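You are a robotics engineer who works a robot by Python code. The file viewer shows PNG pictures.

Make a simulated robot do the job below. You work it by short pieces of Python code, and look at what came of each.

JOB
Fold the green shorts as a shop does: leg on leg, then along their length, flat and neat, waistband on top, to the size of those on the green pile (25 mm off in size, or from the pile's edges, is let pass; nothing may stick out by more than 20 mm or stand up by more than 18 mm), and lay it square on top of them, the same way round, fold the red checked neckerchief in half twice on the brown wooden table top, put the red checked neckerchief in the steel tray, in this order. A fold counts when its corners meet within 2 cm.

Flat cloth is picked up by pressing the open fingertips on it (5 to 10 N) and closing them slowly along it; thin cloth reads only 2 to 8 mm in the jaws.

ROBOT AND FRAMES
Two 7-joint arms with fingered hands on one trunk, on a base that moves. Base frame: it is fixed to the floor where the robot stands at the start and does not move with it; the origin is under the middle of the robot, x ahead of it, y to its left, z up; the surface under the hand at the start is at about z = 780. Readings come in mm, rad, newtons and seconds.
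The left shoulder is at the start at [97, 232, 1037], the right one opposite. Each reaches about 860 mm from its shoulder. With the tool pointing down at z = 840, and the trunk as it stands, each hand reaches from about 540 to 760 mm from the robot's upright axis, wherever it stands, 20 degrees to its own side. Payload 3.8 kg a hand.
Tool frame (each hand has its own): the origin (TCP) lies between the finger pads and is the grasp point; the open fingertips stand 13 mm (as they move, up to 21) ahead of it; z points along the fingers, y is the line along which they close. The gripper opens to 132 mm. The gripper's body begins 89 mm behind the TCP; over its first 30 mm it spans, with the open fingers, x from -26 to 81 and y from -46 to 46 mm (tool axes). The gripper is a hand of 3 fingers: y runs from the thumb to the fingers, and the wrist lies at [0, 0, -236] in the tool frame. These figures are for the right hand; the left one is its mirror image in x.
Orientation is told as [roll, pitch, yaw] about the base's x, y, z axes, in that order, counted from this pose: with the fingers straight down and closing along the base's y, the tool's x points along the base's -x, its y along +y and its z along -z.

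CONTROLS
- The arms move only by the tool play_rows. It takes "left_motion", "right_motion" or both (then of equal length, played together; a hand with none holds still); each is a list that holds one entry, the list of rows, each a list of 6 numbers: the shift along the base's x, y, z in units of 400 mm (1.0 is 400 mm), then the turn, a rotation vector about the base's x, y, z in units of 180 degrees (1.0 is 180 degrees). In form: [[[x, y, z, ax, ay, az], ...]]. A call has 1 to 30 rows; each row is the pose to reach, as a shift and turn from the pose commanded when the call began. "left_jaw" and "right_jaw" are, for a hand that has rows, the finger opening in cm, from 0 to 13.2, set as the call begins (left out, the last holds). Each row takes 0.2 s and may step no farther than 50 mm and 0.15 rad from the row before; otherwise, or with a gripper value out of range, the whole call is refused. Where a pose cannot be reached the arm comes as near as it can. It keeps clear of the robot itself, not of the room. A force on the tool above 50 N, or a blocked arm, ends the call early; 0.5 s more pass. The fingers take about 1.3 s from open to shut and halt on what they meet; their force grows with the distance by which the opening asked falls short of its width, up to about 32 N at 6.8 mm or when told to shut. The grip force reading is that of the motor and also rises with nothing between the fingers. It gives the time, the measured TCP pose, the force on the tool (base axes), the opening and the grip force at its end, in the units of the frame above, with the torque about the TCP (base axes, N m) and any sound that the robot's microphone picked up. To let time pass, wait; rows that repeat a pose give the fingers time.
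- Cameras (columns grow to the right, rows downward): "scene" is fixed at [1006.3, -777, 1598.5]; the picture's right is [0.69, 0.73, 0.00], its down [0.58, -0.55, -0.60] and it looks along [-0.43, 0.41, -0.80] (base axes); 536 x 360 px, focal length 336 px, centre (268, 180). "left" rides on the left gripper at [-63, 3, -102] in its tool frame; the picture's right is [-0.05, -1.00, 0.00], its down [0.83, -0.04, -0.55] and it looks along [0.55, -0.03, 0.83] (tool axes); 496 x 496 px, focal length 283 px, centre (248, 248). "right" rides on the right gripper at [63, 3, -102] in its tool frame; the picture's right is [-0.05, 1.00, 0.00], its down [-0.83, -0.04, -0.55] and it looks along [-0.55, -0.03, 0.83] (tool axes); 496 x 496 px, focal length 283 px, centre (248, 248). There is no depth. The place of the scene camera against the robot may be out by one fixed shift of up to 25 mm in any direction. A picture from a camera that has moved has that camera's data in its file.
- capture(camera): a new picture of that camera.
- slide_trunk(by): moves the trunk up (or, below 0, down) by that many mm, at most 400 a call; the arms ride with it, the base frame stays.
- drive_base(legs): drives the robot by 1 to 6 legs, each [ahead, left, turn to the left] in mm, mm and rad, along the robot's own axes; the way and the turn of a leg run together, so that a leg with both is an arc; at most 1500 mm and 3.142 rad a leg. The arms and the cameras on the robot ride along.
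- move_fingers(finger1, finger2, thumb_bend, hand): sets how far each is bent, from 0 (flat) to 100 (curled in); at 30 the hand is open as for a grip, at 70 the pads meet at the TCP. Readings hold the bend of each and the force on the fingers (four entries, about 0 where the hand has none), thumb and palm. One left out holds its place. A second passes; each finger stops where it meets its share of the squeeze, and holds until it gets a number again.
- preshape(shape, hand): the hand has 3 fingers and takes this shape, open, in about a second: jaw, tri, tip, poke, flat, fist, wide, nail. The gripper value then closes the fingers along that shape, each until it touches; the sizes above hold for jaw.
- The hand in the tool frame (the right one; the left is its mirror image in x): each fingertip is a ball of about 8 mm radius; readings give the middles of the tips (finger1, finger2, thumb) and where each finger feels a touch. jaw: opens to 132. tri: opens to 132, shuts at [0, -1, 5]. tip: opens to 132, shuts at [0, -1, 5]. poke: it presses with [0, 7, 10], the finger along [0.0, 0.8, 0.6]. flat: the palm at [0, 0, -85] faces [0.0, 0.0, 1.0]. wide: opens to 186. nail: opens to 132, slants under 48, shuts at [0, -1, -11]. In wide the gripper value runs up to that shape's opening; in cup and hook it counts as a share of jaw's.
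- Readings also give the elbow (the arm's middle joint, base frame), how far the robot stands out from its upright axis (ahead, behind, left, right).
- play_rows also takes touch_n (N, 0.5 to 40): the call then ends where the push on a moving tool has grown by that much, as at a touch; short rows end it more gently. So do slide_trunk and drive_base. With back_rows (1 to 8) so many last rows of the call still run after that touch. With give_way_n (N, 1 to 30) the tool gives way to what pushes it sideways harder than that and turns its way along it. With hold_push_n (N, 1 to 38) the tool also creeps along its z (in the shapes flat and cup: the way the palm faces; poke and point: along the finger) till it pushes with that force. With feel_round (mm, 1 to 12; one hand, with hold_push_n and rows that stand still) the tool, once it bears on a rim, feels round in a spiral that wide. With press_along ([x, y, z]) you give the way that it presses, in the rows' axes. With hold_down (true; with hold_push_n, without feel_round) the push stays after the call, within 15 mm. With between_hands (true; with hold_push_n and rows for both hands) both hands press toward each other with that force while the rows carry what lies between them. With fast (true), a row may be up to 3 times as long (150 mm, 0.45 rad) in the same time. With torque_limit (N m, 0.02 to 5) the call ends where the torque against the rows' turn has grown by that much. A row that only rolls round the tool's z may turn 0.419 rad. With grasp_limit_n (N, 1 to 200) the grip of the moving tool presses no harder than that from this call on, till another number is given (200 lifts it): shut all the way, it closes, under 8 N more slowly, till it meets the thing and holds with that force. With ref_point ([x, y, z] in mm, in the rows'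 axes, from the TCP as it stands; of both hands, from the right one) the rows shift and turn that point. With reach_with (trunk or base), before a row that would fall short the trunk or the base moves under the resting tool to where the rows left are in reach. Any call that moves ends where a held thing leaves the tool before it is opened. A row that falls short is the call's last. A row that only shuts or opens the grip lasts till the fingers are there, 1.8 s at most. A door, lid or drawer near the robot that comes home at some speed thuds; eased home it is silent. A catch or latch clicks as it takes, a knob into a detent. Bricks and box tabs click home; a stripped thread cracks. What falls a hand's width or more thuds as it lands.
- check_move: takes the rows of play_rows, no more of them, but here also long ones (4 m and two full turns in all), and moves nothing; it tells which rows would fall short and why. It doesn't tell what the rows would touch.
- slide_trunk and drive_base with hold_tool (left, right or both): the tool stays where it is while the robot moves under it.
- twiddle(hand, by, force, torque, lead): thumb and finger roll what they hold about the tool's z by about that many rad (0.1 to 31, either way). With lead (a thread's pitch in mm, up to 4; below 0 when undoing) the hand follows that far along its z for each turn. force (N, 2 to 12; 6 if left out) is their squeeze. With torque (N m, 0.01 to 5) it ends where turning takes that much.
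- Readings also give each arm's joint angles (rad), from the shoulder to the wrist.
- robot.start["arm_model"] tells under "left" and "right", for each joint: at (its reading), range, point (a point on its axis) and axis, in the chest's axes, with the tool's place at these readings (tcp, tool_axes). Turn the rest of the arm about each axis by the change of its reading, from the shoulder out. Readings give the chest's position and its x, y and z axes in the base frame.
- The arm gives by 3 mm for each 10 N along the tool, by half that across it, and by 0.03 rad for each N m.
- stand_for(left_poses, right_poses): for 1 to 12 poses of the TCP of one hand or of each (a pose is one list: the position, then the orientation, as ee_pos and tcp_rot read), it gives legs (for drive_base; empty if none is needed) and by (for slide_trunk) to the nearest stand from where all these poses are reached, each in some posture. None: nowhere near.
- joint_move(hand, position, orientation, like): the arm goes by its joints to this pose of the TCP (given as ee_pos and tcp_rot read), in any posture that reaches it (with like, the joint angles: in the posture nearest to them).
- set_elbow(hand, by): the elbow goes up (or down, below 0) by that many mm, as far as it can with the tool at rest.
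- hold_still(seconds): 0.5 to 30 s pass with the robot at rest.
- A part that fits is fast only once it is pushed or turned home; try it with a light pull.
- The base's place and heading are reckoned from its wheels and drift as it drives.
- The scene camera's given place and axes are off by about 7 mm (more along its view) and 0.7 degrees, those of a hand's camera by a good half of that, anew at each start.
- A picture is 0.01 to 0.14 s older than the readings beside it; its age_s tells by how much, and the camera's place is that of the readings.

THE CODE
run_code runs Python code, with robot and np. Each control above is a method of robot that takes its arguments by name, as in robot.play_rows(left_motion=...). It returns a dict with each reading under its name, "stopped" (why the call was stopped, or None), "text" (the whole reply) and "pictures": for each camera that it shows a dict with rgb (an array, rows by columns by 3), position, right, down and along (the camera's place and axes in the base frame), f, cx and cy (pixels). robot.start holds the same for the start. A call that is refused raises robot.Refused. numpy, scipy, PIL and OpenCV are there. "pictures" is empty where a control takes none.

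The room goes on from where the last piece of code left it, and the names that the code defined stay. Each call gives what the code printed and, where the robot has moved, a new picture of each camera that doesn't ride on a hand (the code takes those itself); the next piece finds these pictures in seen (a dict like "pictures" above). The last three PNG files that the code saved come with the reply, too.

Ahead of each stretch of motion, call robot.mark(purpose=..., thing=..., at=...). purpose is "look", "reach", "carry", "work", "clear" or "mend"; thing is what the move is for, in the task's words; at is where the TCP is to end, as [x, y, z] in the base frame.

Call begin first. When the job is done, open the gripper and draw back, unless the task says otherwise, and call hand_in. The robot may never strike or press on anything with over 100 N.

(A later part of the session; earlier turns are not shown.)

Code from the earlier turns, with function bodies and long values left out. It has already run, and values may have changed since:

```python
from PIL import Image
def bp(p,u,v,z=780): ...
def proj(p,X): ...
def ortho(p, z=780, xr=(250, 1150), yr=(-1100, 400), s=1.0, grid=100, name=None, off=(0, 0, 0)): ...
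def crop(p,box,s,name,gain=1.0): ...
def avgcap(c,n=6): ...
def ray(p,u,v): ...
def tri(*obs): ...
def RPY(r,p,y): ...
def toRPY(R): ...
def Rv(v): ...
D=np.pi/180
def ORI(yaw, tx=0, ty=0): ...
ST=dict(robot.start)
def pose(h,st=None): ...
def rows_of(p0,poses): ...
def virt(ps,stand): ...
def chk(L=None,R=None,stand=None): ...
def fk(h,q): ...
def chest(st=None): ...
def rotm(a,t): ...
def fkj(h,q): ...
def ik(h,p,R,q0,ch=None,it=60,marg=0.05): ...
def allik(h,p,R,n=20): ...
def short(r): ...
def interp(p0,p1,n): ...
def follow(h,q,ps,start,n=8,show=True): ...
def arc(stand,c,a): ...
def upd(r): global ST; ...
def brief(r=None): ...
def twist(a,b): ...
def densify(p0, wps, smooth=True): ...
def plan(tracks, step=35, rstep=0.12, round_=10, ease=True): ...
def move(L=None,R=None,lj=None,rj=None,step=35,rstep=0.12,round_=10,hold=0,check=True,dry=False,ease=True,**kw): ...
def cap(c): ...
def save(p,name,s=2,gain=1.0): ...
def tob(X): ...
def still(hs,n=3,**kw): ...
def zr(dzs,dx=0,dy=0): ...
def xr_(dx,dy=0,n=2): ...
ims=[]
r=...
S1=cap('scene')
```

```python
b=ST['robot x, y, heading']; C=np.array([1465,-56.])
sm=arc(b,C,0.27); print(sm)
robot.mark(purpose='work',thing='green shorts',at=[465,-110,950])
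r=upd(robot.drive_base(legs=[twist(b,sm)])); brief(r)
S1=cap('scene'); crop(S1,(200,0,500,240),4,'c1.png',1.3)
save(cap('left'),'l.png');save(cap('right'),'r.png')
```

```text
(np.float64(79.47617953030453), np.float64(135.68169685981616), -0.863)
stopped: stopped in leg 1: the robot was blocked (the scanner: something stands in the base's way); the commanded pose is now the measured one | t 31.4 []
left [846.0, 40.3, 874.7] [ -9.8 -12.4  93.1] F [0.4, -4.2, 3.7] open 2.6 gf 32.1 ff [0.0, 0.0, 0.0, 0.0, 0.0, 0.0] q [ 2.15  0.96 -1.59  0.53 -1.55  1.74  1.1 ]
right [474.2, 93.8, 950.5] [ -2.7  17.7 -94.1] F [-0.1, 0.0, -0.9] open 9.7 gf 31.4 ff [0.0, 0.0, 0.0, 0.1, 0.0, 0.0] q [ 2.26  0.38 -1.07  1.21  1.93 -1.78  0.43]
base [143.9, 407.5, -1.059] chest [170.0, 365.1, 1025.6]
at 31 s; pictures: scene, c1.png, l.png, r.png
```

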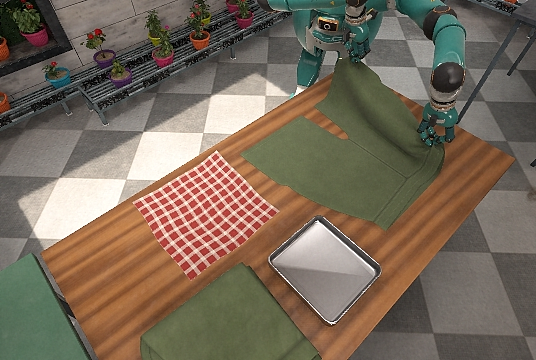

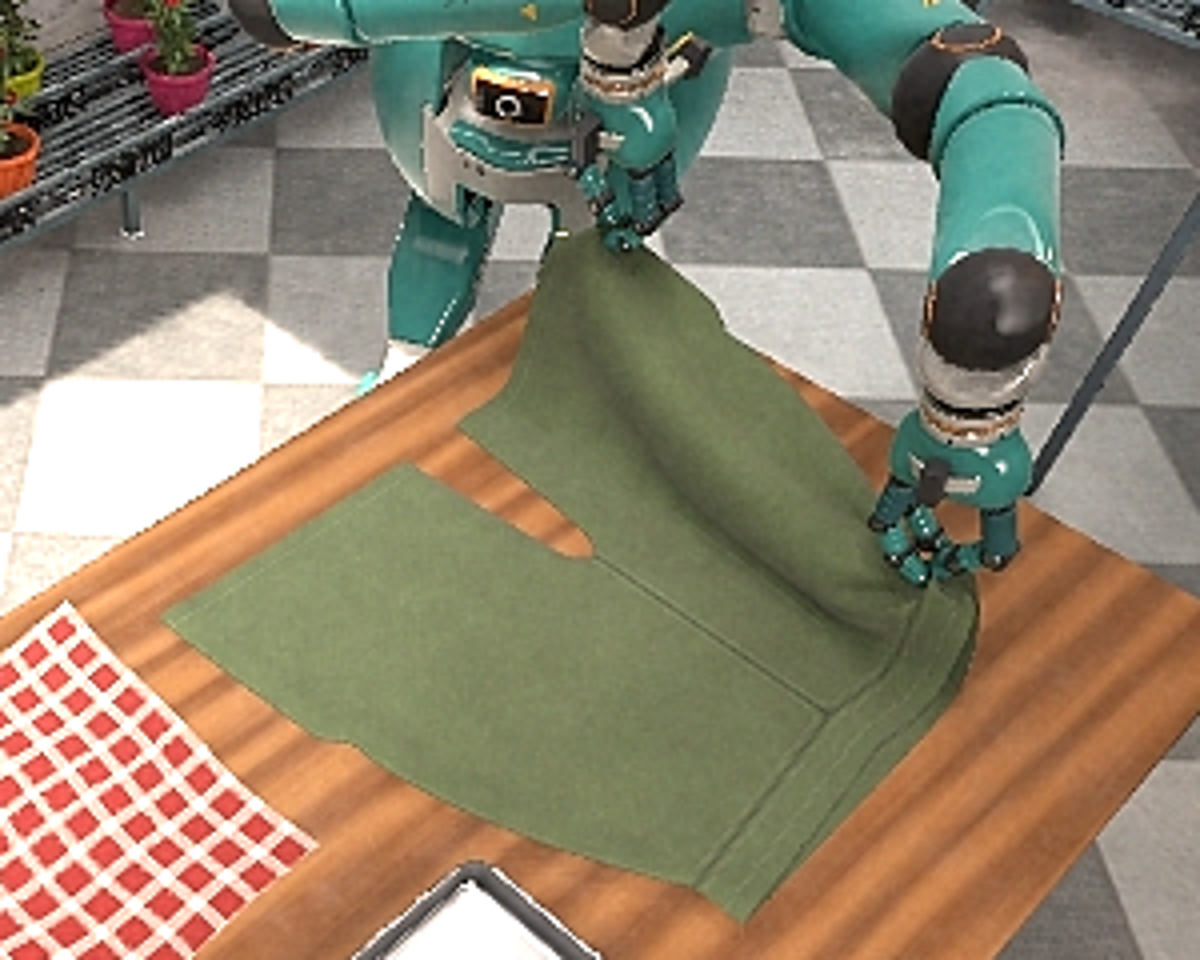

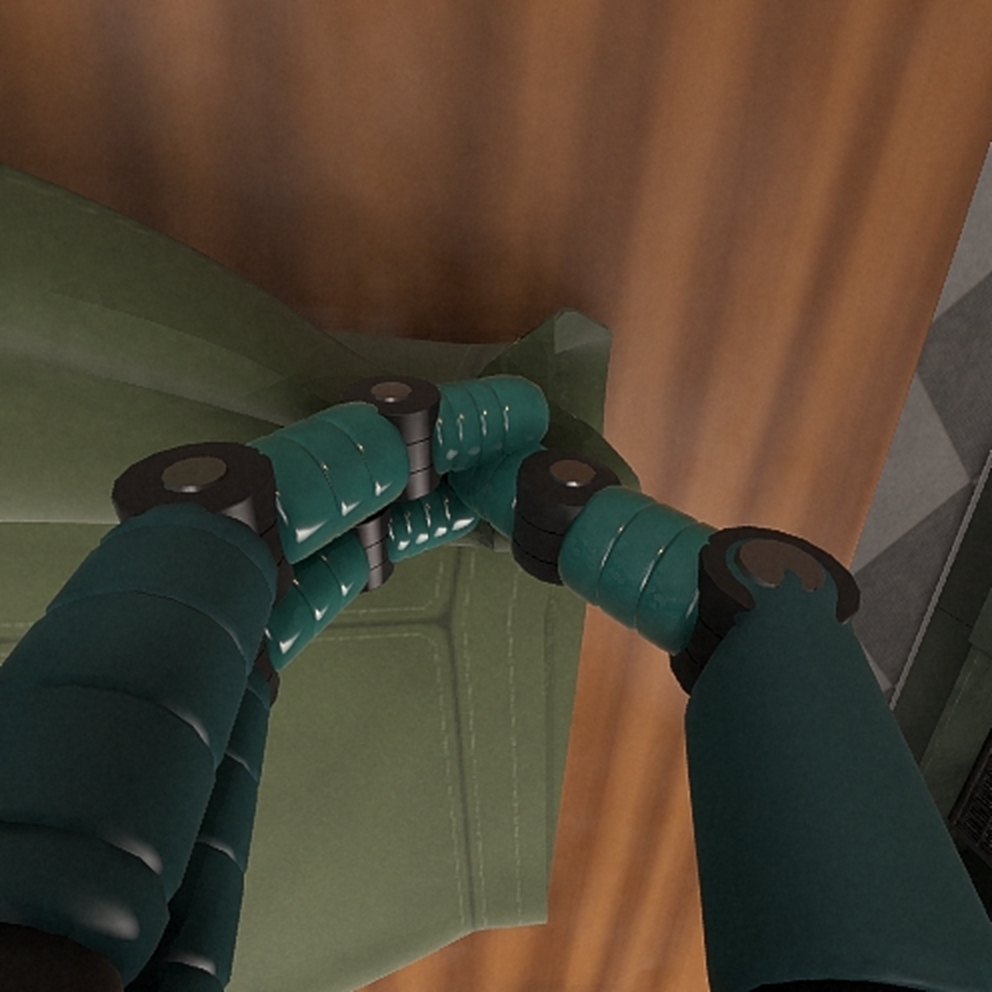

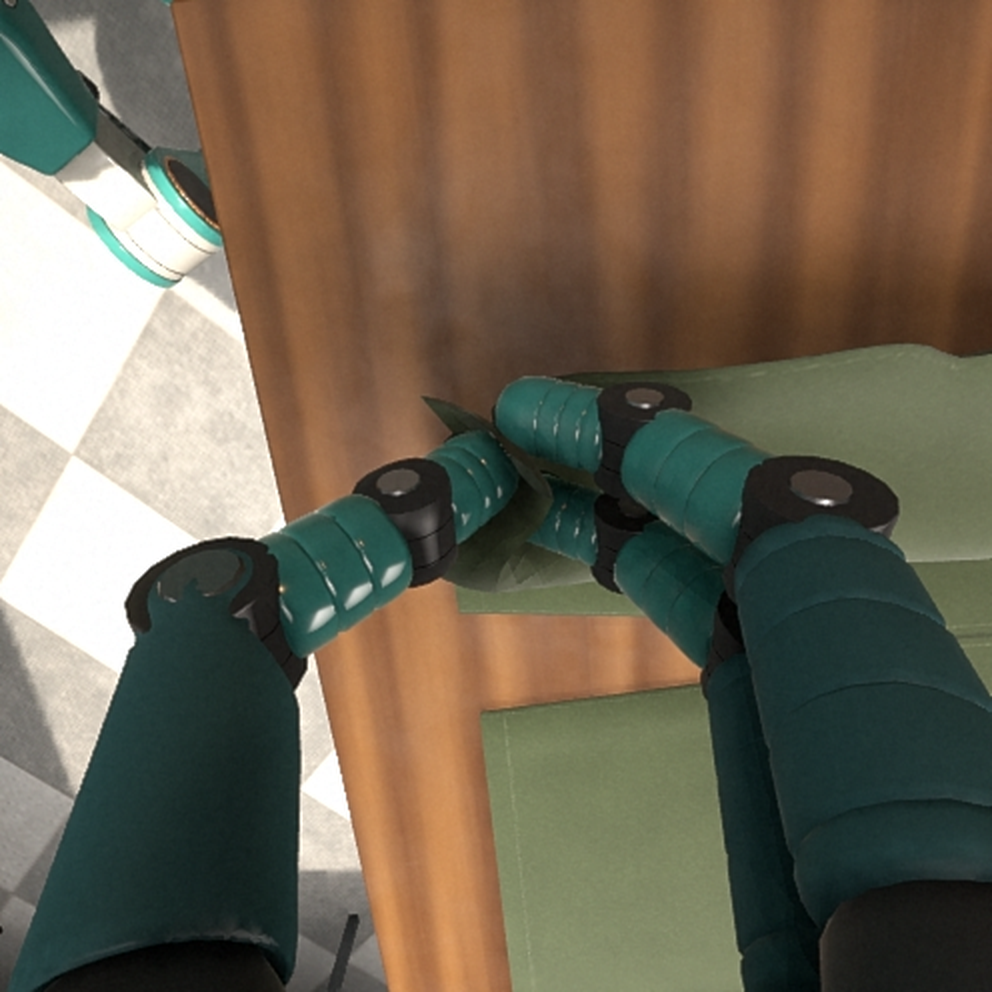

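```python
robot.mark(purpose='work',thing='green shorts',at=[480,-110,955])
r=move(L=[([868,35,884],ORI(91,12,-22))],R=[([502,80,962],ORI(-97,34,-5))],step=15,rstep=0.08)
if r:
    b=ST['robot x, y, heading']
    w1=(62,315,-56.5*D); w2=(45,150,-49.5*D)
    def rel(pW,b0,b1):
        v=Rv([0,0,b1[2]-b0[2]])[:2,:2]@(np.array(pW[:2])-b0[:2])+b1[:2]; return v.round()
    for w in (w1,w2): print(rel(ST['left_ee_pos'],b,w),rel(ST['right_ee_pos'],b,w))
    r=upd(robot.drive_base(legs=[twist(b,w1),twist(w1,w2)])); brief(r)
S1=cap('scene'); crop(S1,(200,0,500,240),4,'c1.png',1.3)
save(cap('left'),'l.png');save(cap('right'),'r.png')
```

```text
stopped: None | t 33.0 []
left [867.7, 34.9, 884.4] [-22.6 -11.1  93.4] F [0.1, -3.6, 3.6] open 2.4 gf 32.2 ff [0.0, 0.0, 0.0, 0.1, 0.1, 0.0] q [ 2.18  1.04 -1.65  0.79 -1.69  1.64  1.27]
right [501.6, 80.3, 962.1] [  1.2  34.4 -96.6] F [-1.1, -0.4, -0.7] open 9.7 gf 32.1 ff [0.0, 0.0, 0.0, 0.0, 0.0, 0.0] q [ 2.18  0.37 -0.96  1.02  2.03 -1.74  0.32]
base [143.9, 407.5, -1.059] chest [169.9, 365.2, 1025.6]
[811.  -4.] [443.  15.]
[827. -75.] [ 459. -102.]
stopped: None | t 36.3 []
left [830.0, -60.0, 883.7] [-22.6 -11.1 105.2] F [1.4, -3.7, 3.7] open 2.4 gf 31.8 ff [0.0, 0.0, 0.0, 0.0, 0.1, 0.1] q [ 2.18  1.04 -1.65  0.79 -1.69  1.63  1.27]
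right [462.6, -91.0, 961.8] [  0.8  34.5 -85.1] F [-0.6, -0.3, -0.7] open 9.5 gf 32.3 ff [0.0, 0.0, 0.1, 0.0, 0.0, 0.0] q [ 2.18  0.36 -0.96  1.    2.03 -1.74  0.32]
base [50.6, 154.7, -0.856] chest [79.3, 121.0, 1025.6]
at 37 s; pictures: scene, c1.png, l.png, r.png
```

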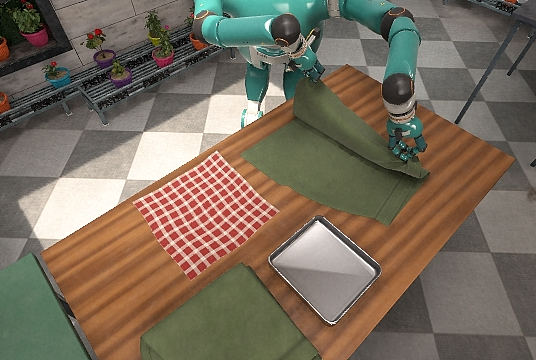

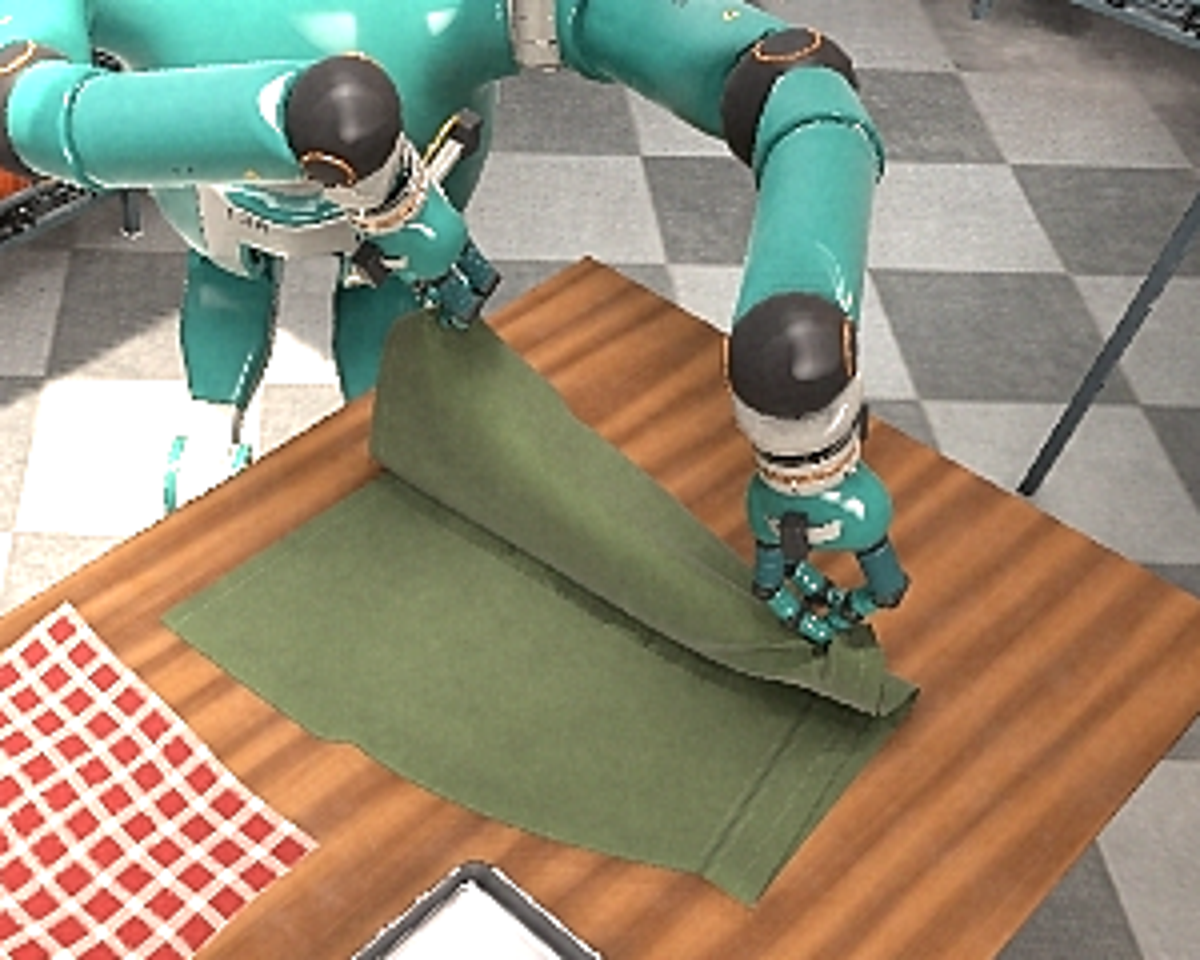

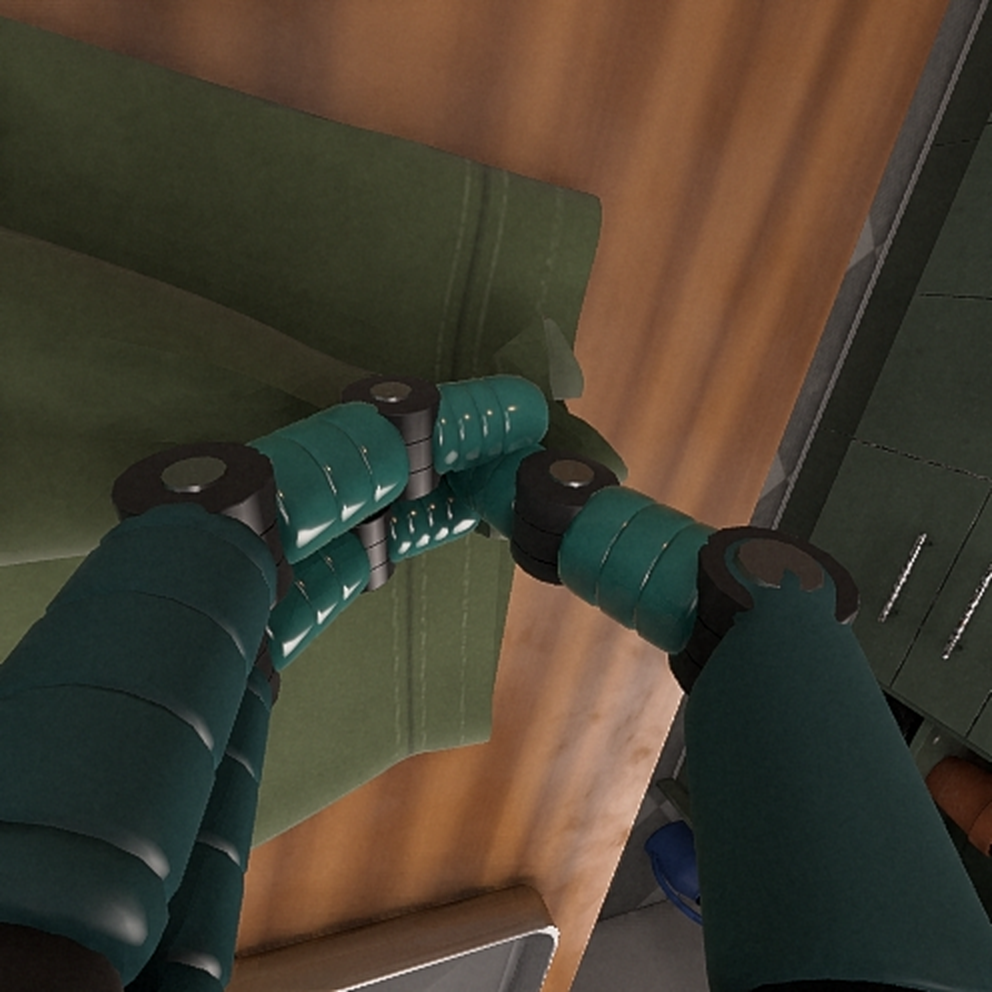

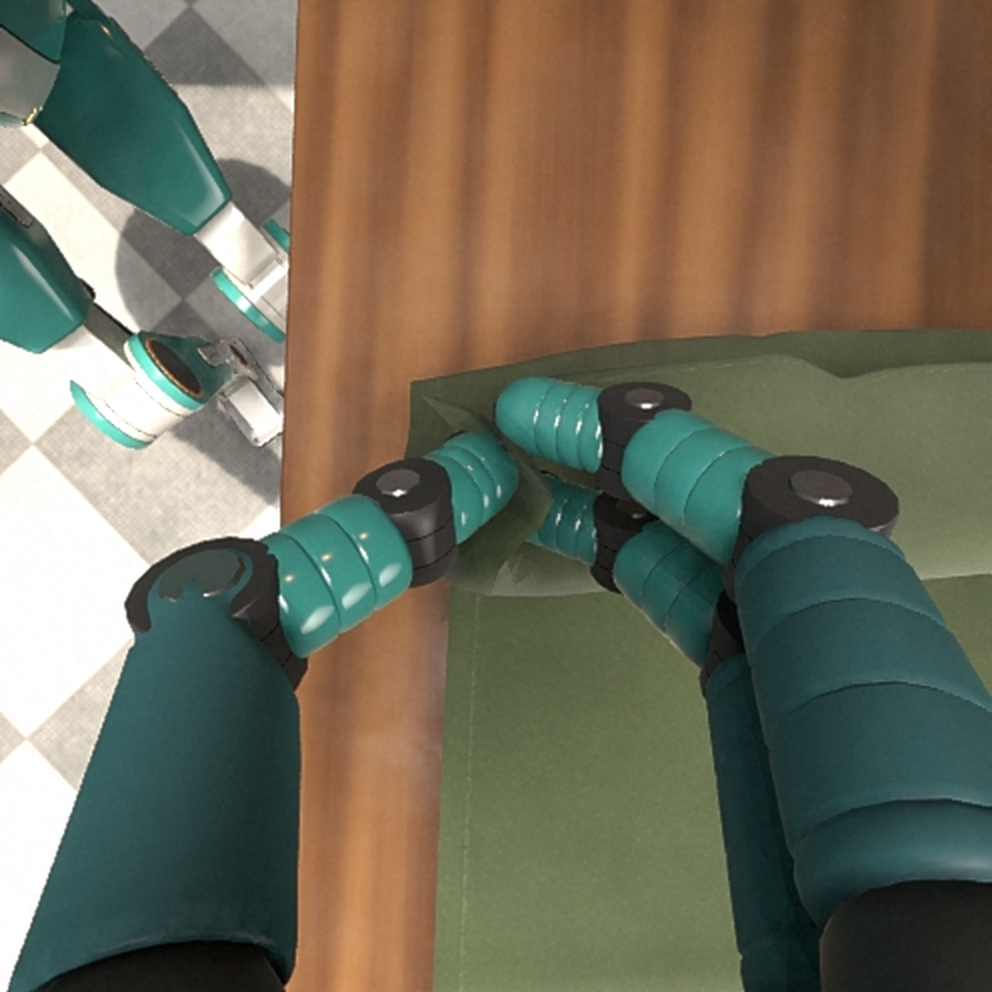

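```python
robot.mark(purpose='work',thing='green shorts',at=[486,-115,1020])
r=move(L=[([850,-68,928],ORI(98,16,-28))],R=[([486,-115,1020],ORI(-90,92,0))],step=15,rstep=0.12)
S1=cap('scene'); crop(S1,(200,0,500,240),4,'c1.png',1.3)
save(cap('left'),'l.png');save(cap('right'),'r.png')
```

```text
stopped: None | t 39.3 []
left [850.1, -67.6, 927.9] [-30.1 -11.4 101.1] F [1.0, -3.3, 3.6] open 2.2 gf 31.9 ff [0.0, 0.1, 0.0, 0.0, 0.0, 0.0] q [ 2.25  1.04 -1.68  0.8  -1.79  1.61  1.2 ]
right [485.6, -115.1, 1019.8] [-178.7   88.1   91.5] F [-1.7, -1.1, -0.6] open 9.5 gf 31.7 ff [0.0, 0.0, 0.0, 0.0, 0.0, 0.1] q [ 2.02  0.16 -0.58  0.34  2.45 -1.92  0.11]
base [50.6, 154.4, -0.856] chest [79.2, 121.0, 1025.6]
at 40 s; pictures: scene, c1.png, l.png, r.png
```

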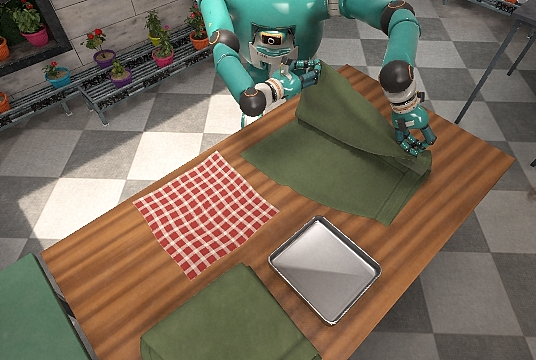

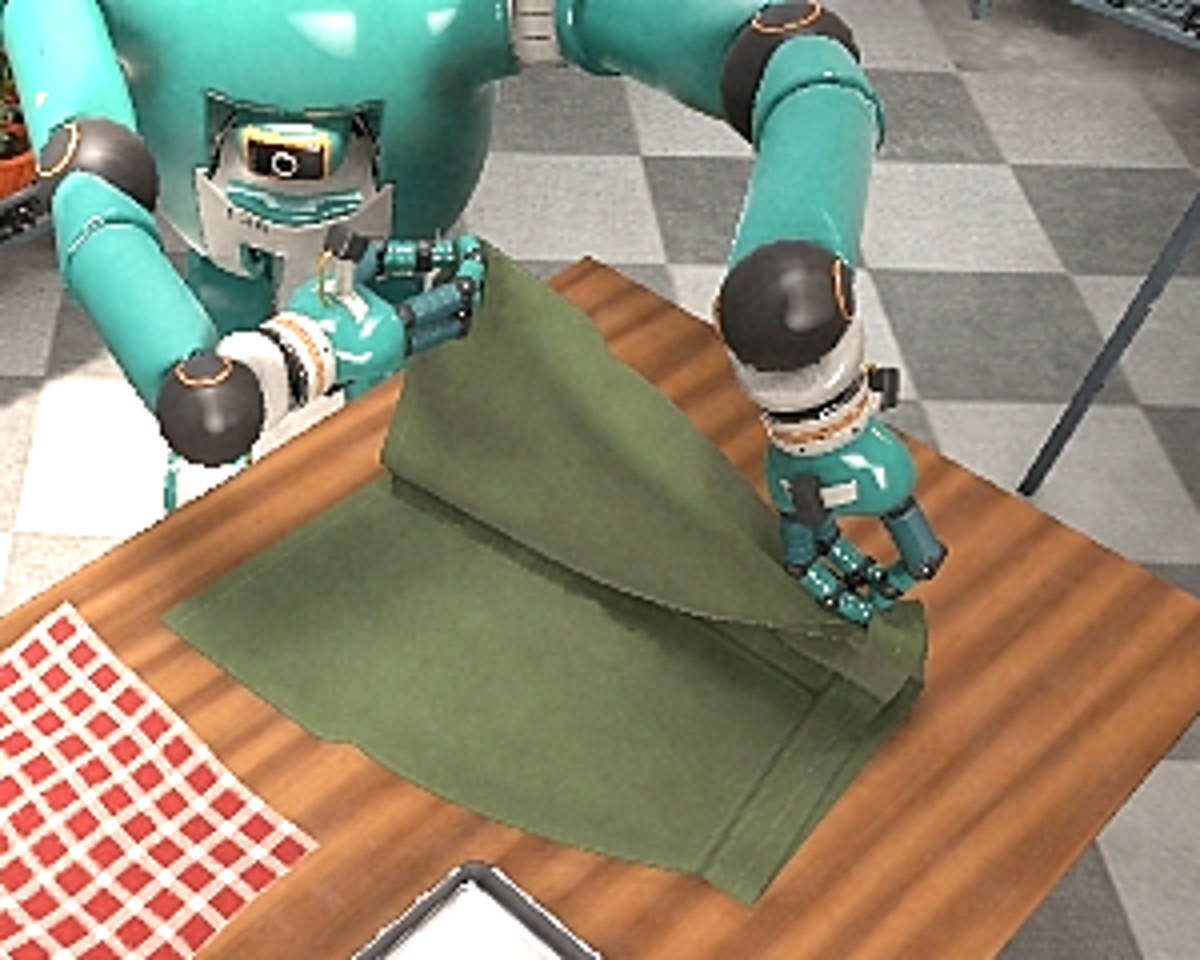

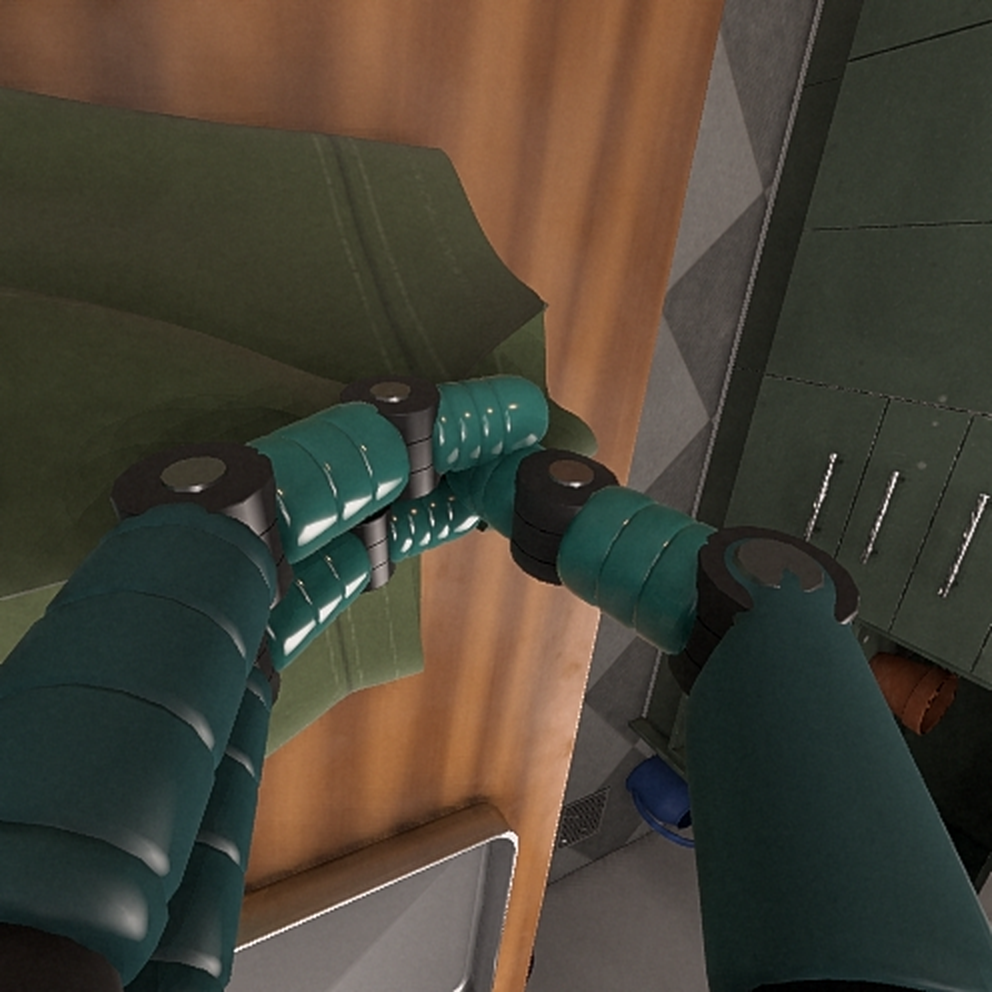

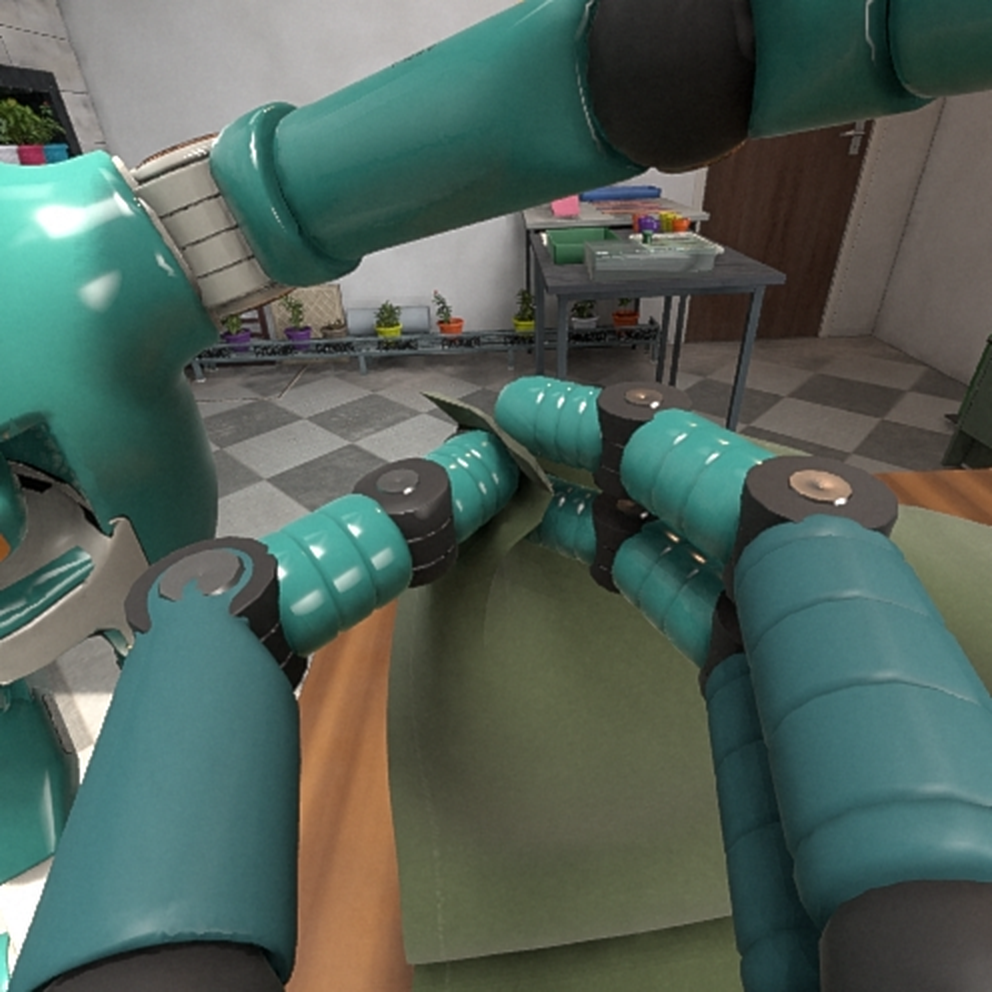

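```python
pl=cap('left');pr=cap('right');S1=avgcap('scene',4)
print('corner',tri((S1,296.2,116.2),(pr,205,481.5)))
print('R pinch proj',proj(S1,ST['right_ee_pos'])[0],'L',proj(S1,ST['left_ee_pos'])[0])
crop(S1,(280,50,450,200),8,'c1.png',1.6)
save(pl,'l.png',2,2.0)
ortho(S1,z=784,xr=(400,950),yr=(-400,300),s=2,grid=50,name='o1.png')
```

```text
corner (array([ 446. , -124.6,  813.7]), [5.5, 5.5])
R pinch proj [311.39374741  67.7698815 ] L [421.12221594 149.93737378]
at 40 s; pictures: c1.png, l.png, o1.png
```

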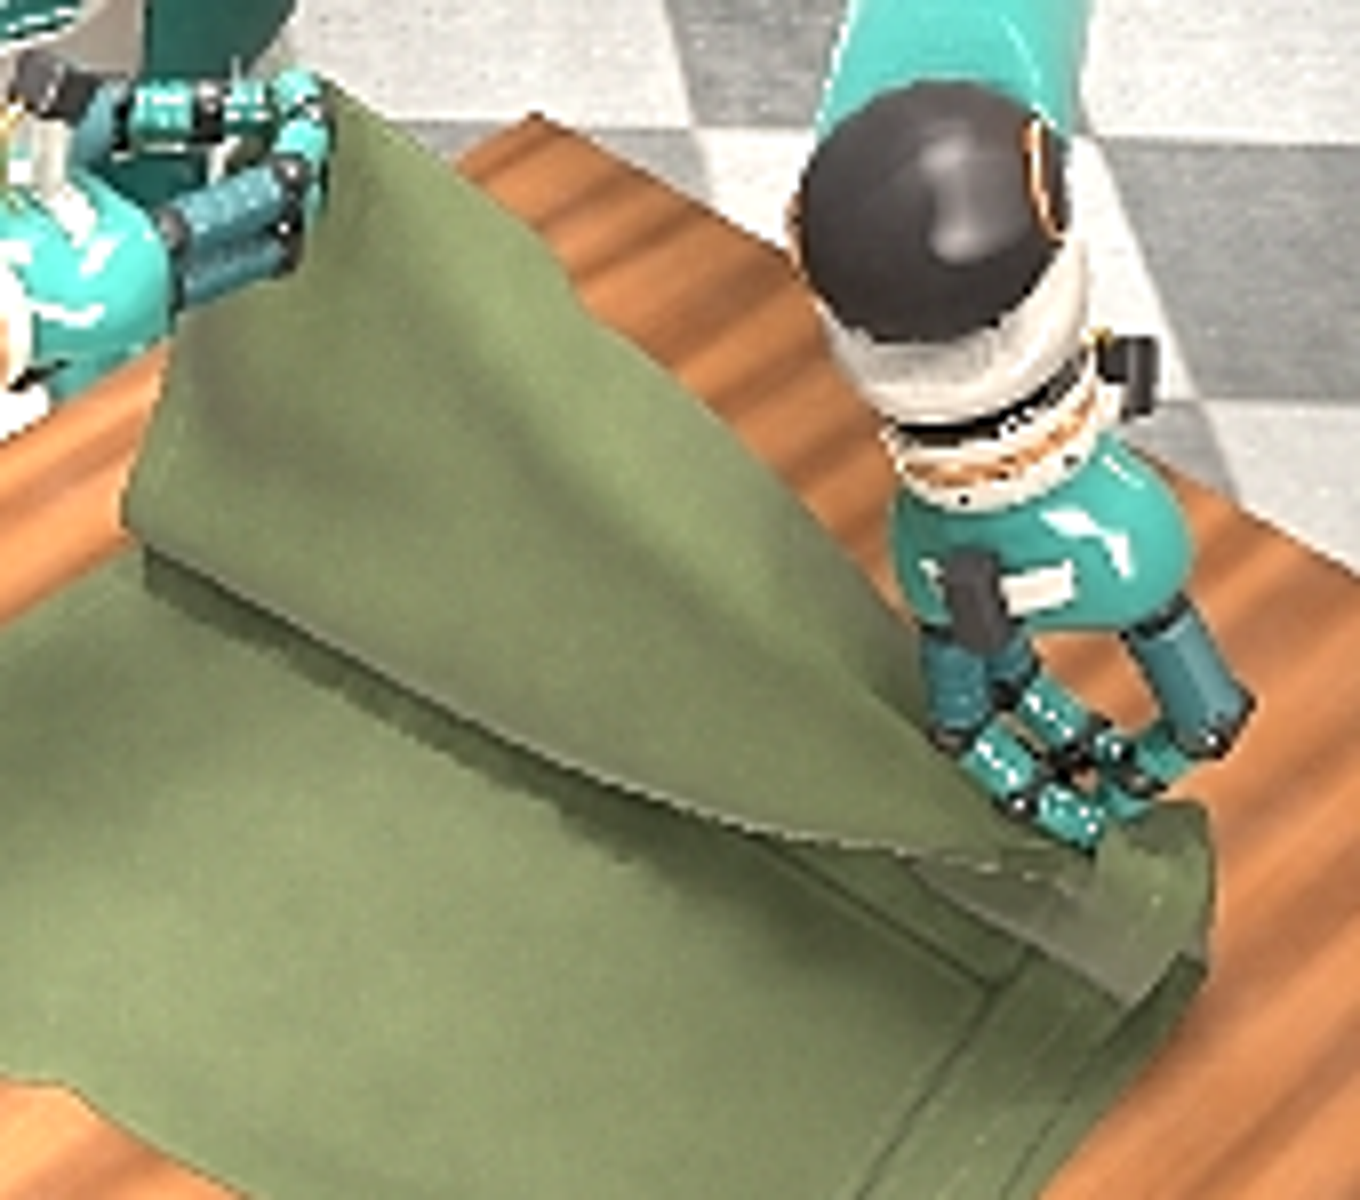

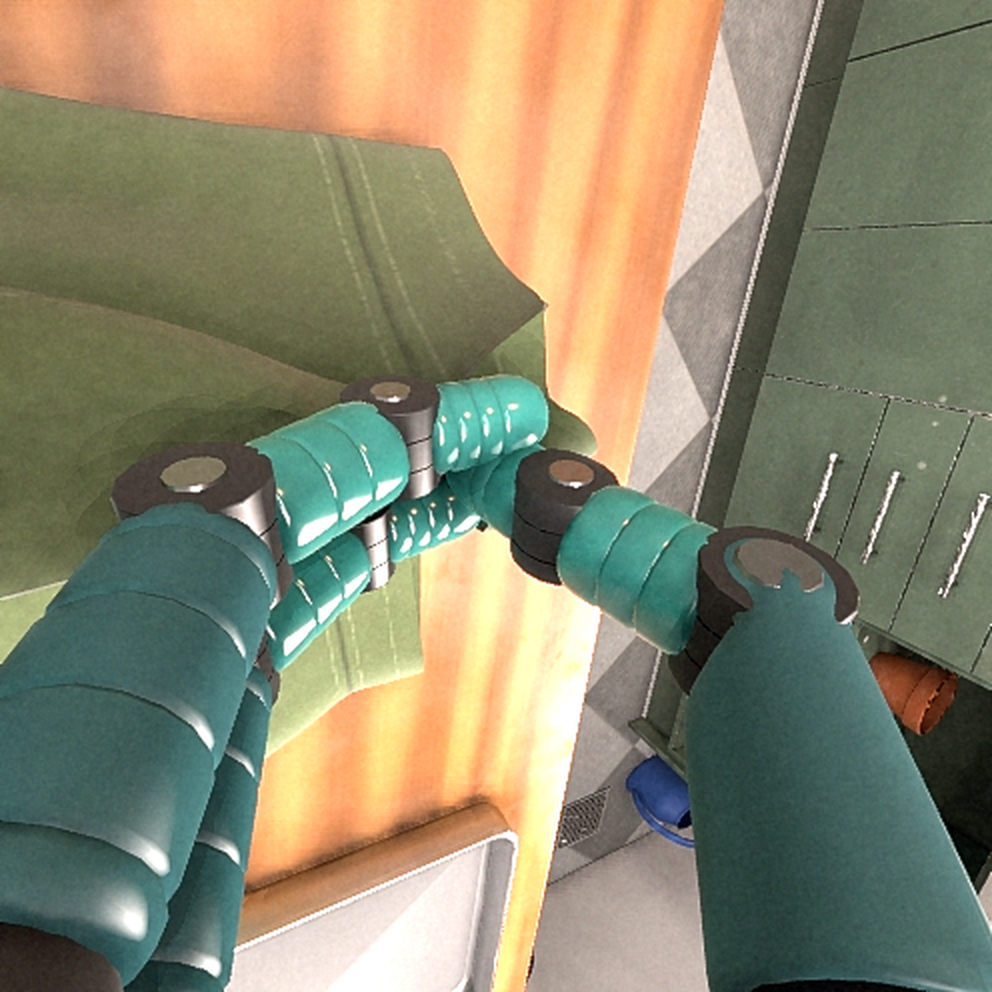

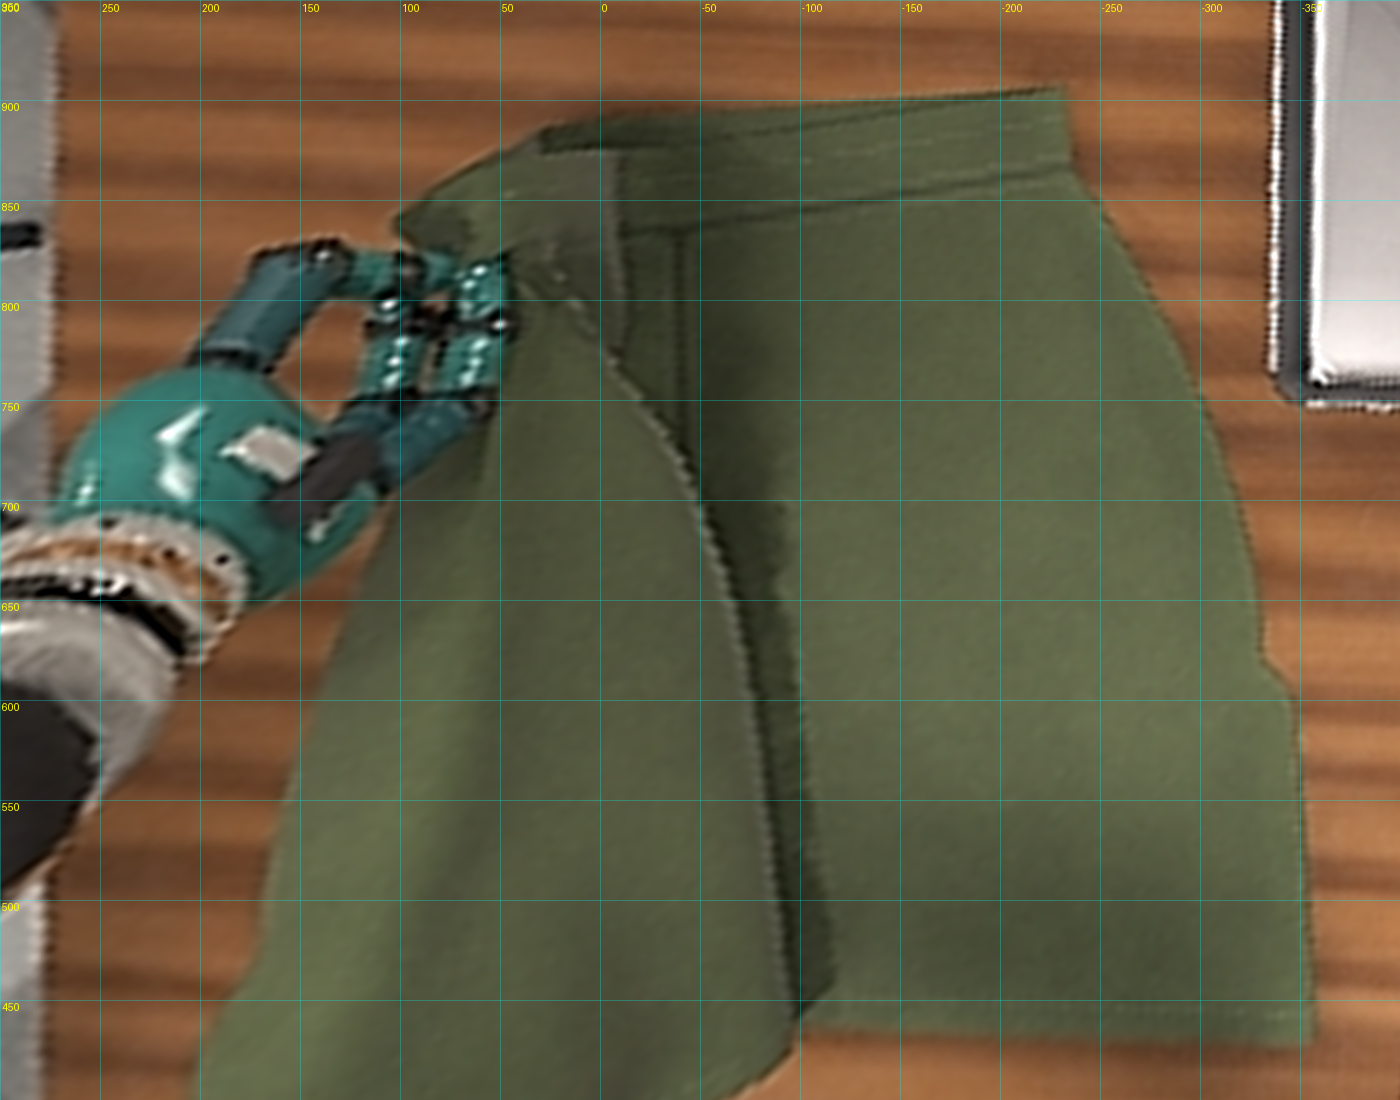

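```python
robot.mark(purpose='work',thing='green shorts',at=[500,-270,965])
r=move(L=[([836,-78,900],ORI(96,20,-28))],R=[([472,-125,968],ORI(-94,98,0))],step=18,rstep=0.1)
if r:
    b=ST['robot x, y, heading']
    w=(66,-52,-41*D)
    print(rel(ST['left_ee_pos'],b,w),rel(ST['right_ee_pos'],b,w))
    r=upd(robot.drive_base(legs=[twist(b,w)])); brief(r)
S1=avgcap('scene',3); crop(S1,(220,50,450,240),6,'c1.png',1.4)
pl=cap('left');pr=cap('right')
save(pl,'l.png',2,1.5);save(pr,'r.png')
```

```text
stopped: None | t 41.0 []
left [835.8, -78.3, 899.9] [-31.  -16.2 100.6] F [1.1, -3.7, 3.5] open 2.2 gf 32.1 ff [0.0, 0.0, 0.0, 0.1, 0.0, 0.0] q [ 2.21  0.98 -1.7   0.8  -1.81  1.63  1.22]
right [471.8, -124.3, 968.0] [-154.    80.9  116. ] F [-1.8, -1.5, -0.4] open 9.5 gf 31.9 ff [0.0, 0.0, 0.0, 0.0, 0.0, 0.1] q [ 1.85  0.18 -0.55  0.44  2.46 -1.9   0.14]
base [50.6, 154.3, -0.856] chest [79.2, 120.8, 1025.6]
[ 876. -172.] [ 522. -269.]
stopped: None | t 43.2 []
left [875.0, -162.5, 899.5] [-31.  -16.2 108.8] F [1.5, -3.1, 3.3] open 1.8 gf 32.4 ff [0.0, 0.1, 0.0, 0.0, 0.1, 0.0] q [ 2.21  0.98 -1.7   0.8  -1.81  1.63  1.22]
right [521.9, -260.9, 967.7] [-153.7   80.9  124.6] F [-1.8, -1.7, -0.4] open 9.5 gf 31.8 ff [0.1, 0.1, 0.1, 0.0, 0.1, 0.0] q [ 1.85  0.17 -0.55  0.43  2.46 -1.9   0.14]
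base [58.3, -38.4, -0.709] chest [97.5, -74.7, 1025.4]
at 44 s; pictures: scene, c1.png, l.png, r.png
```

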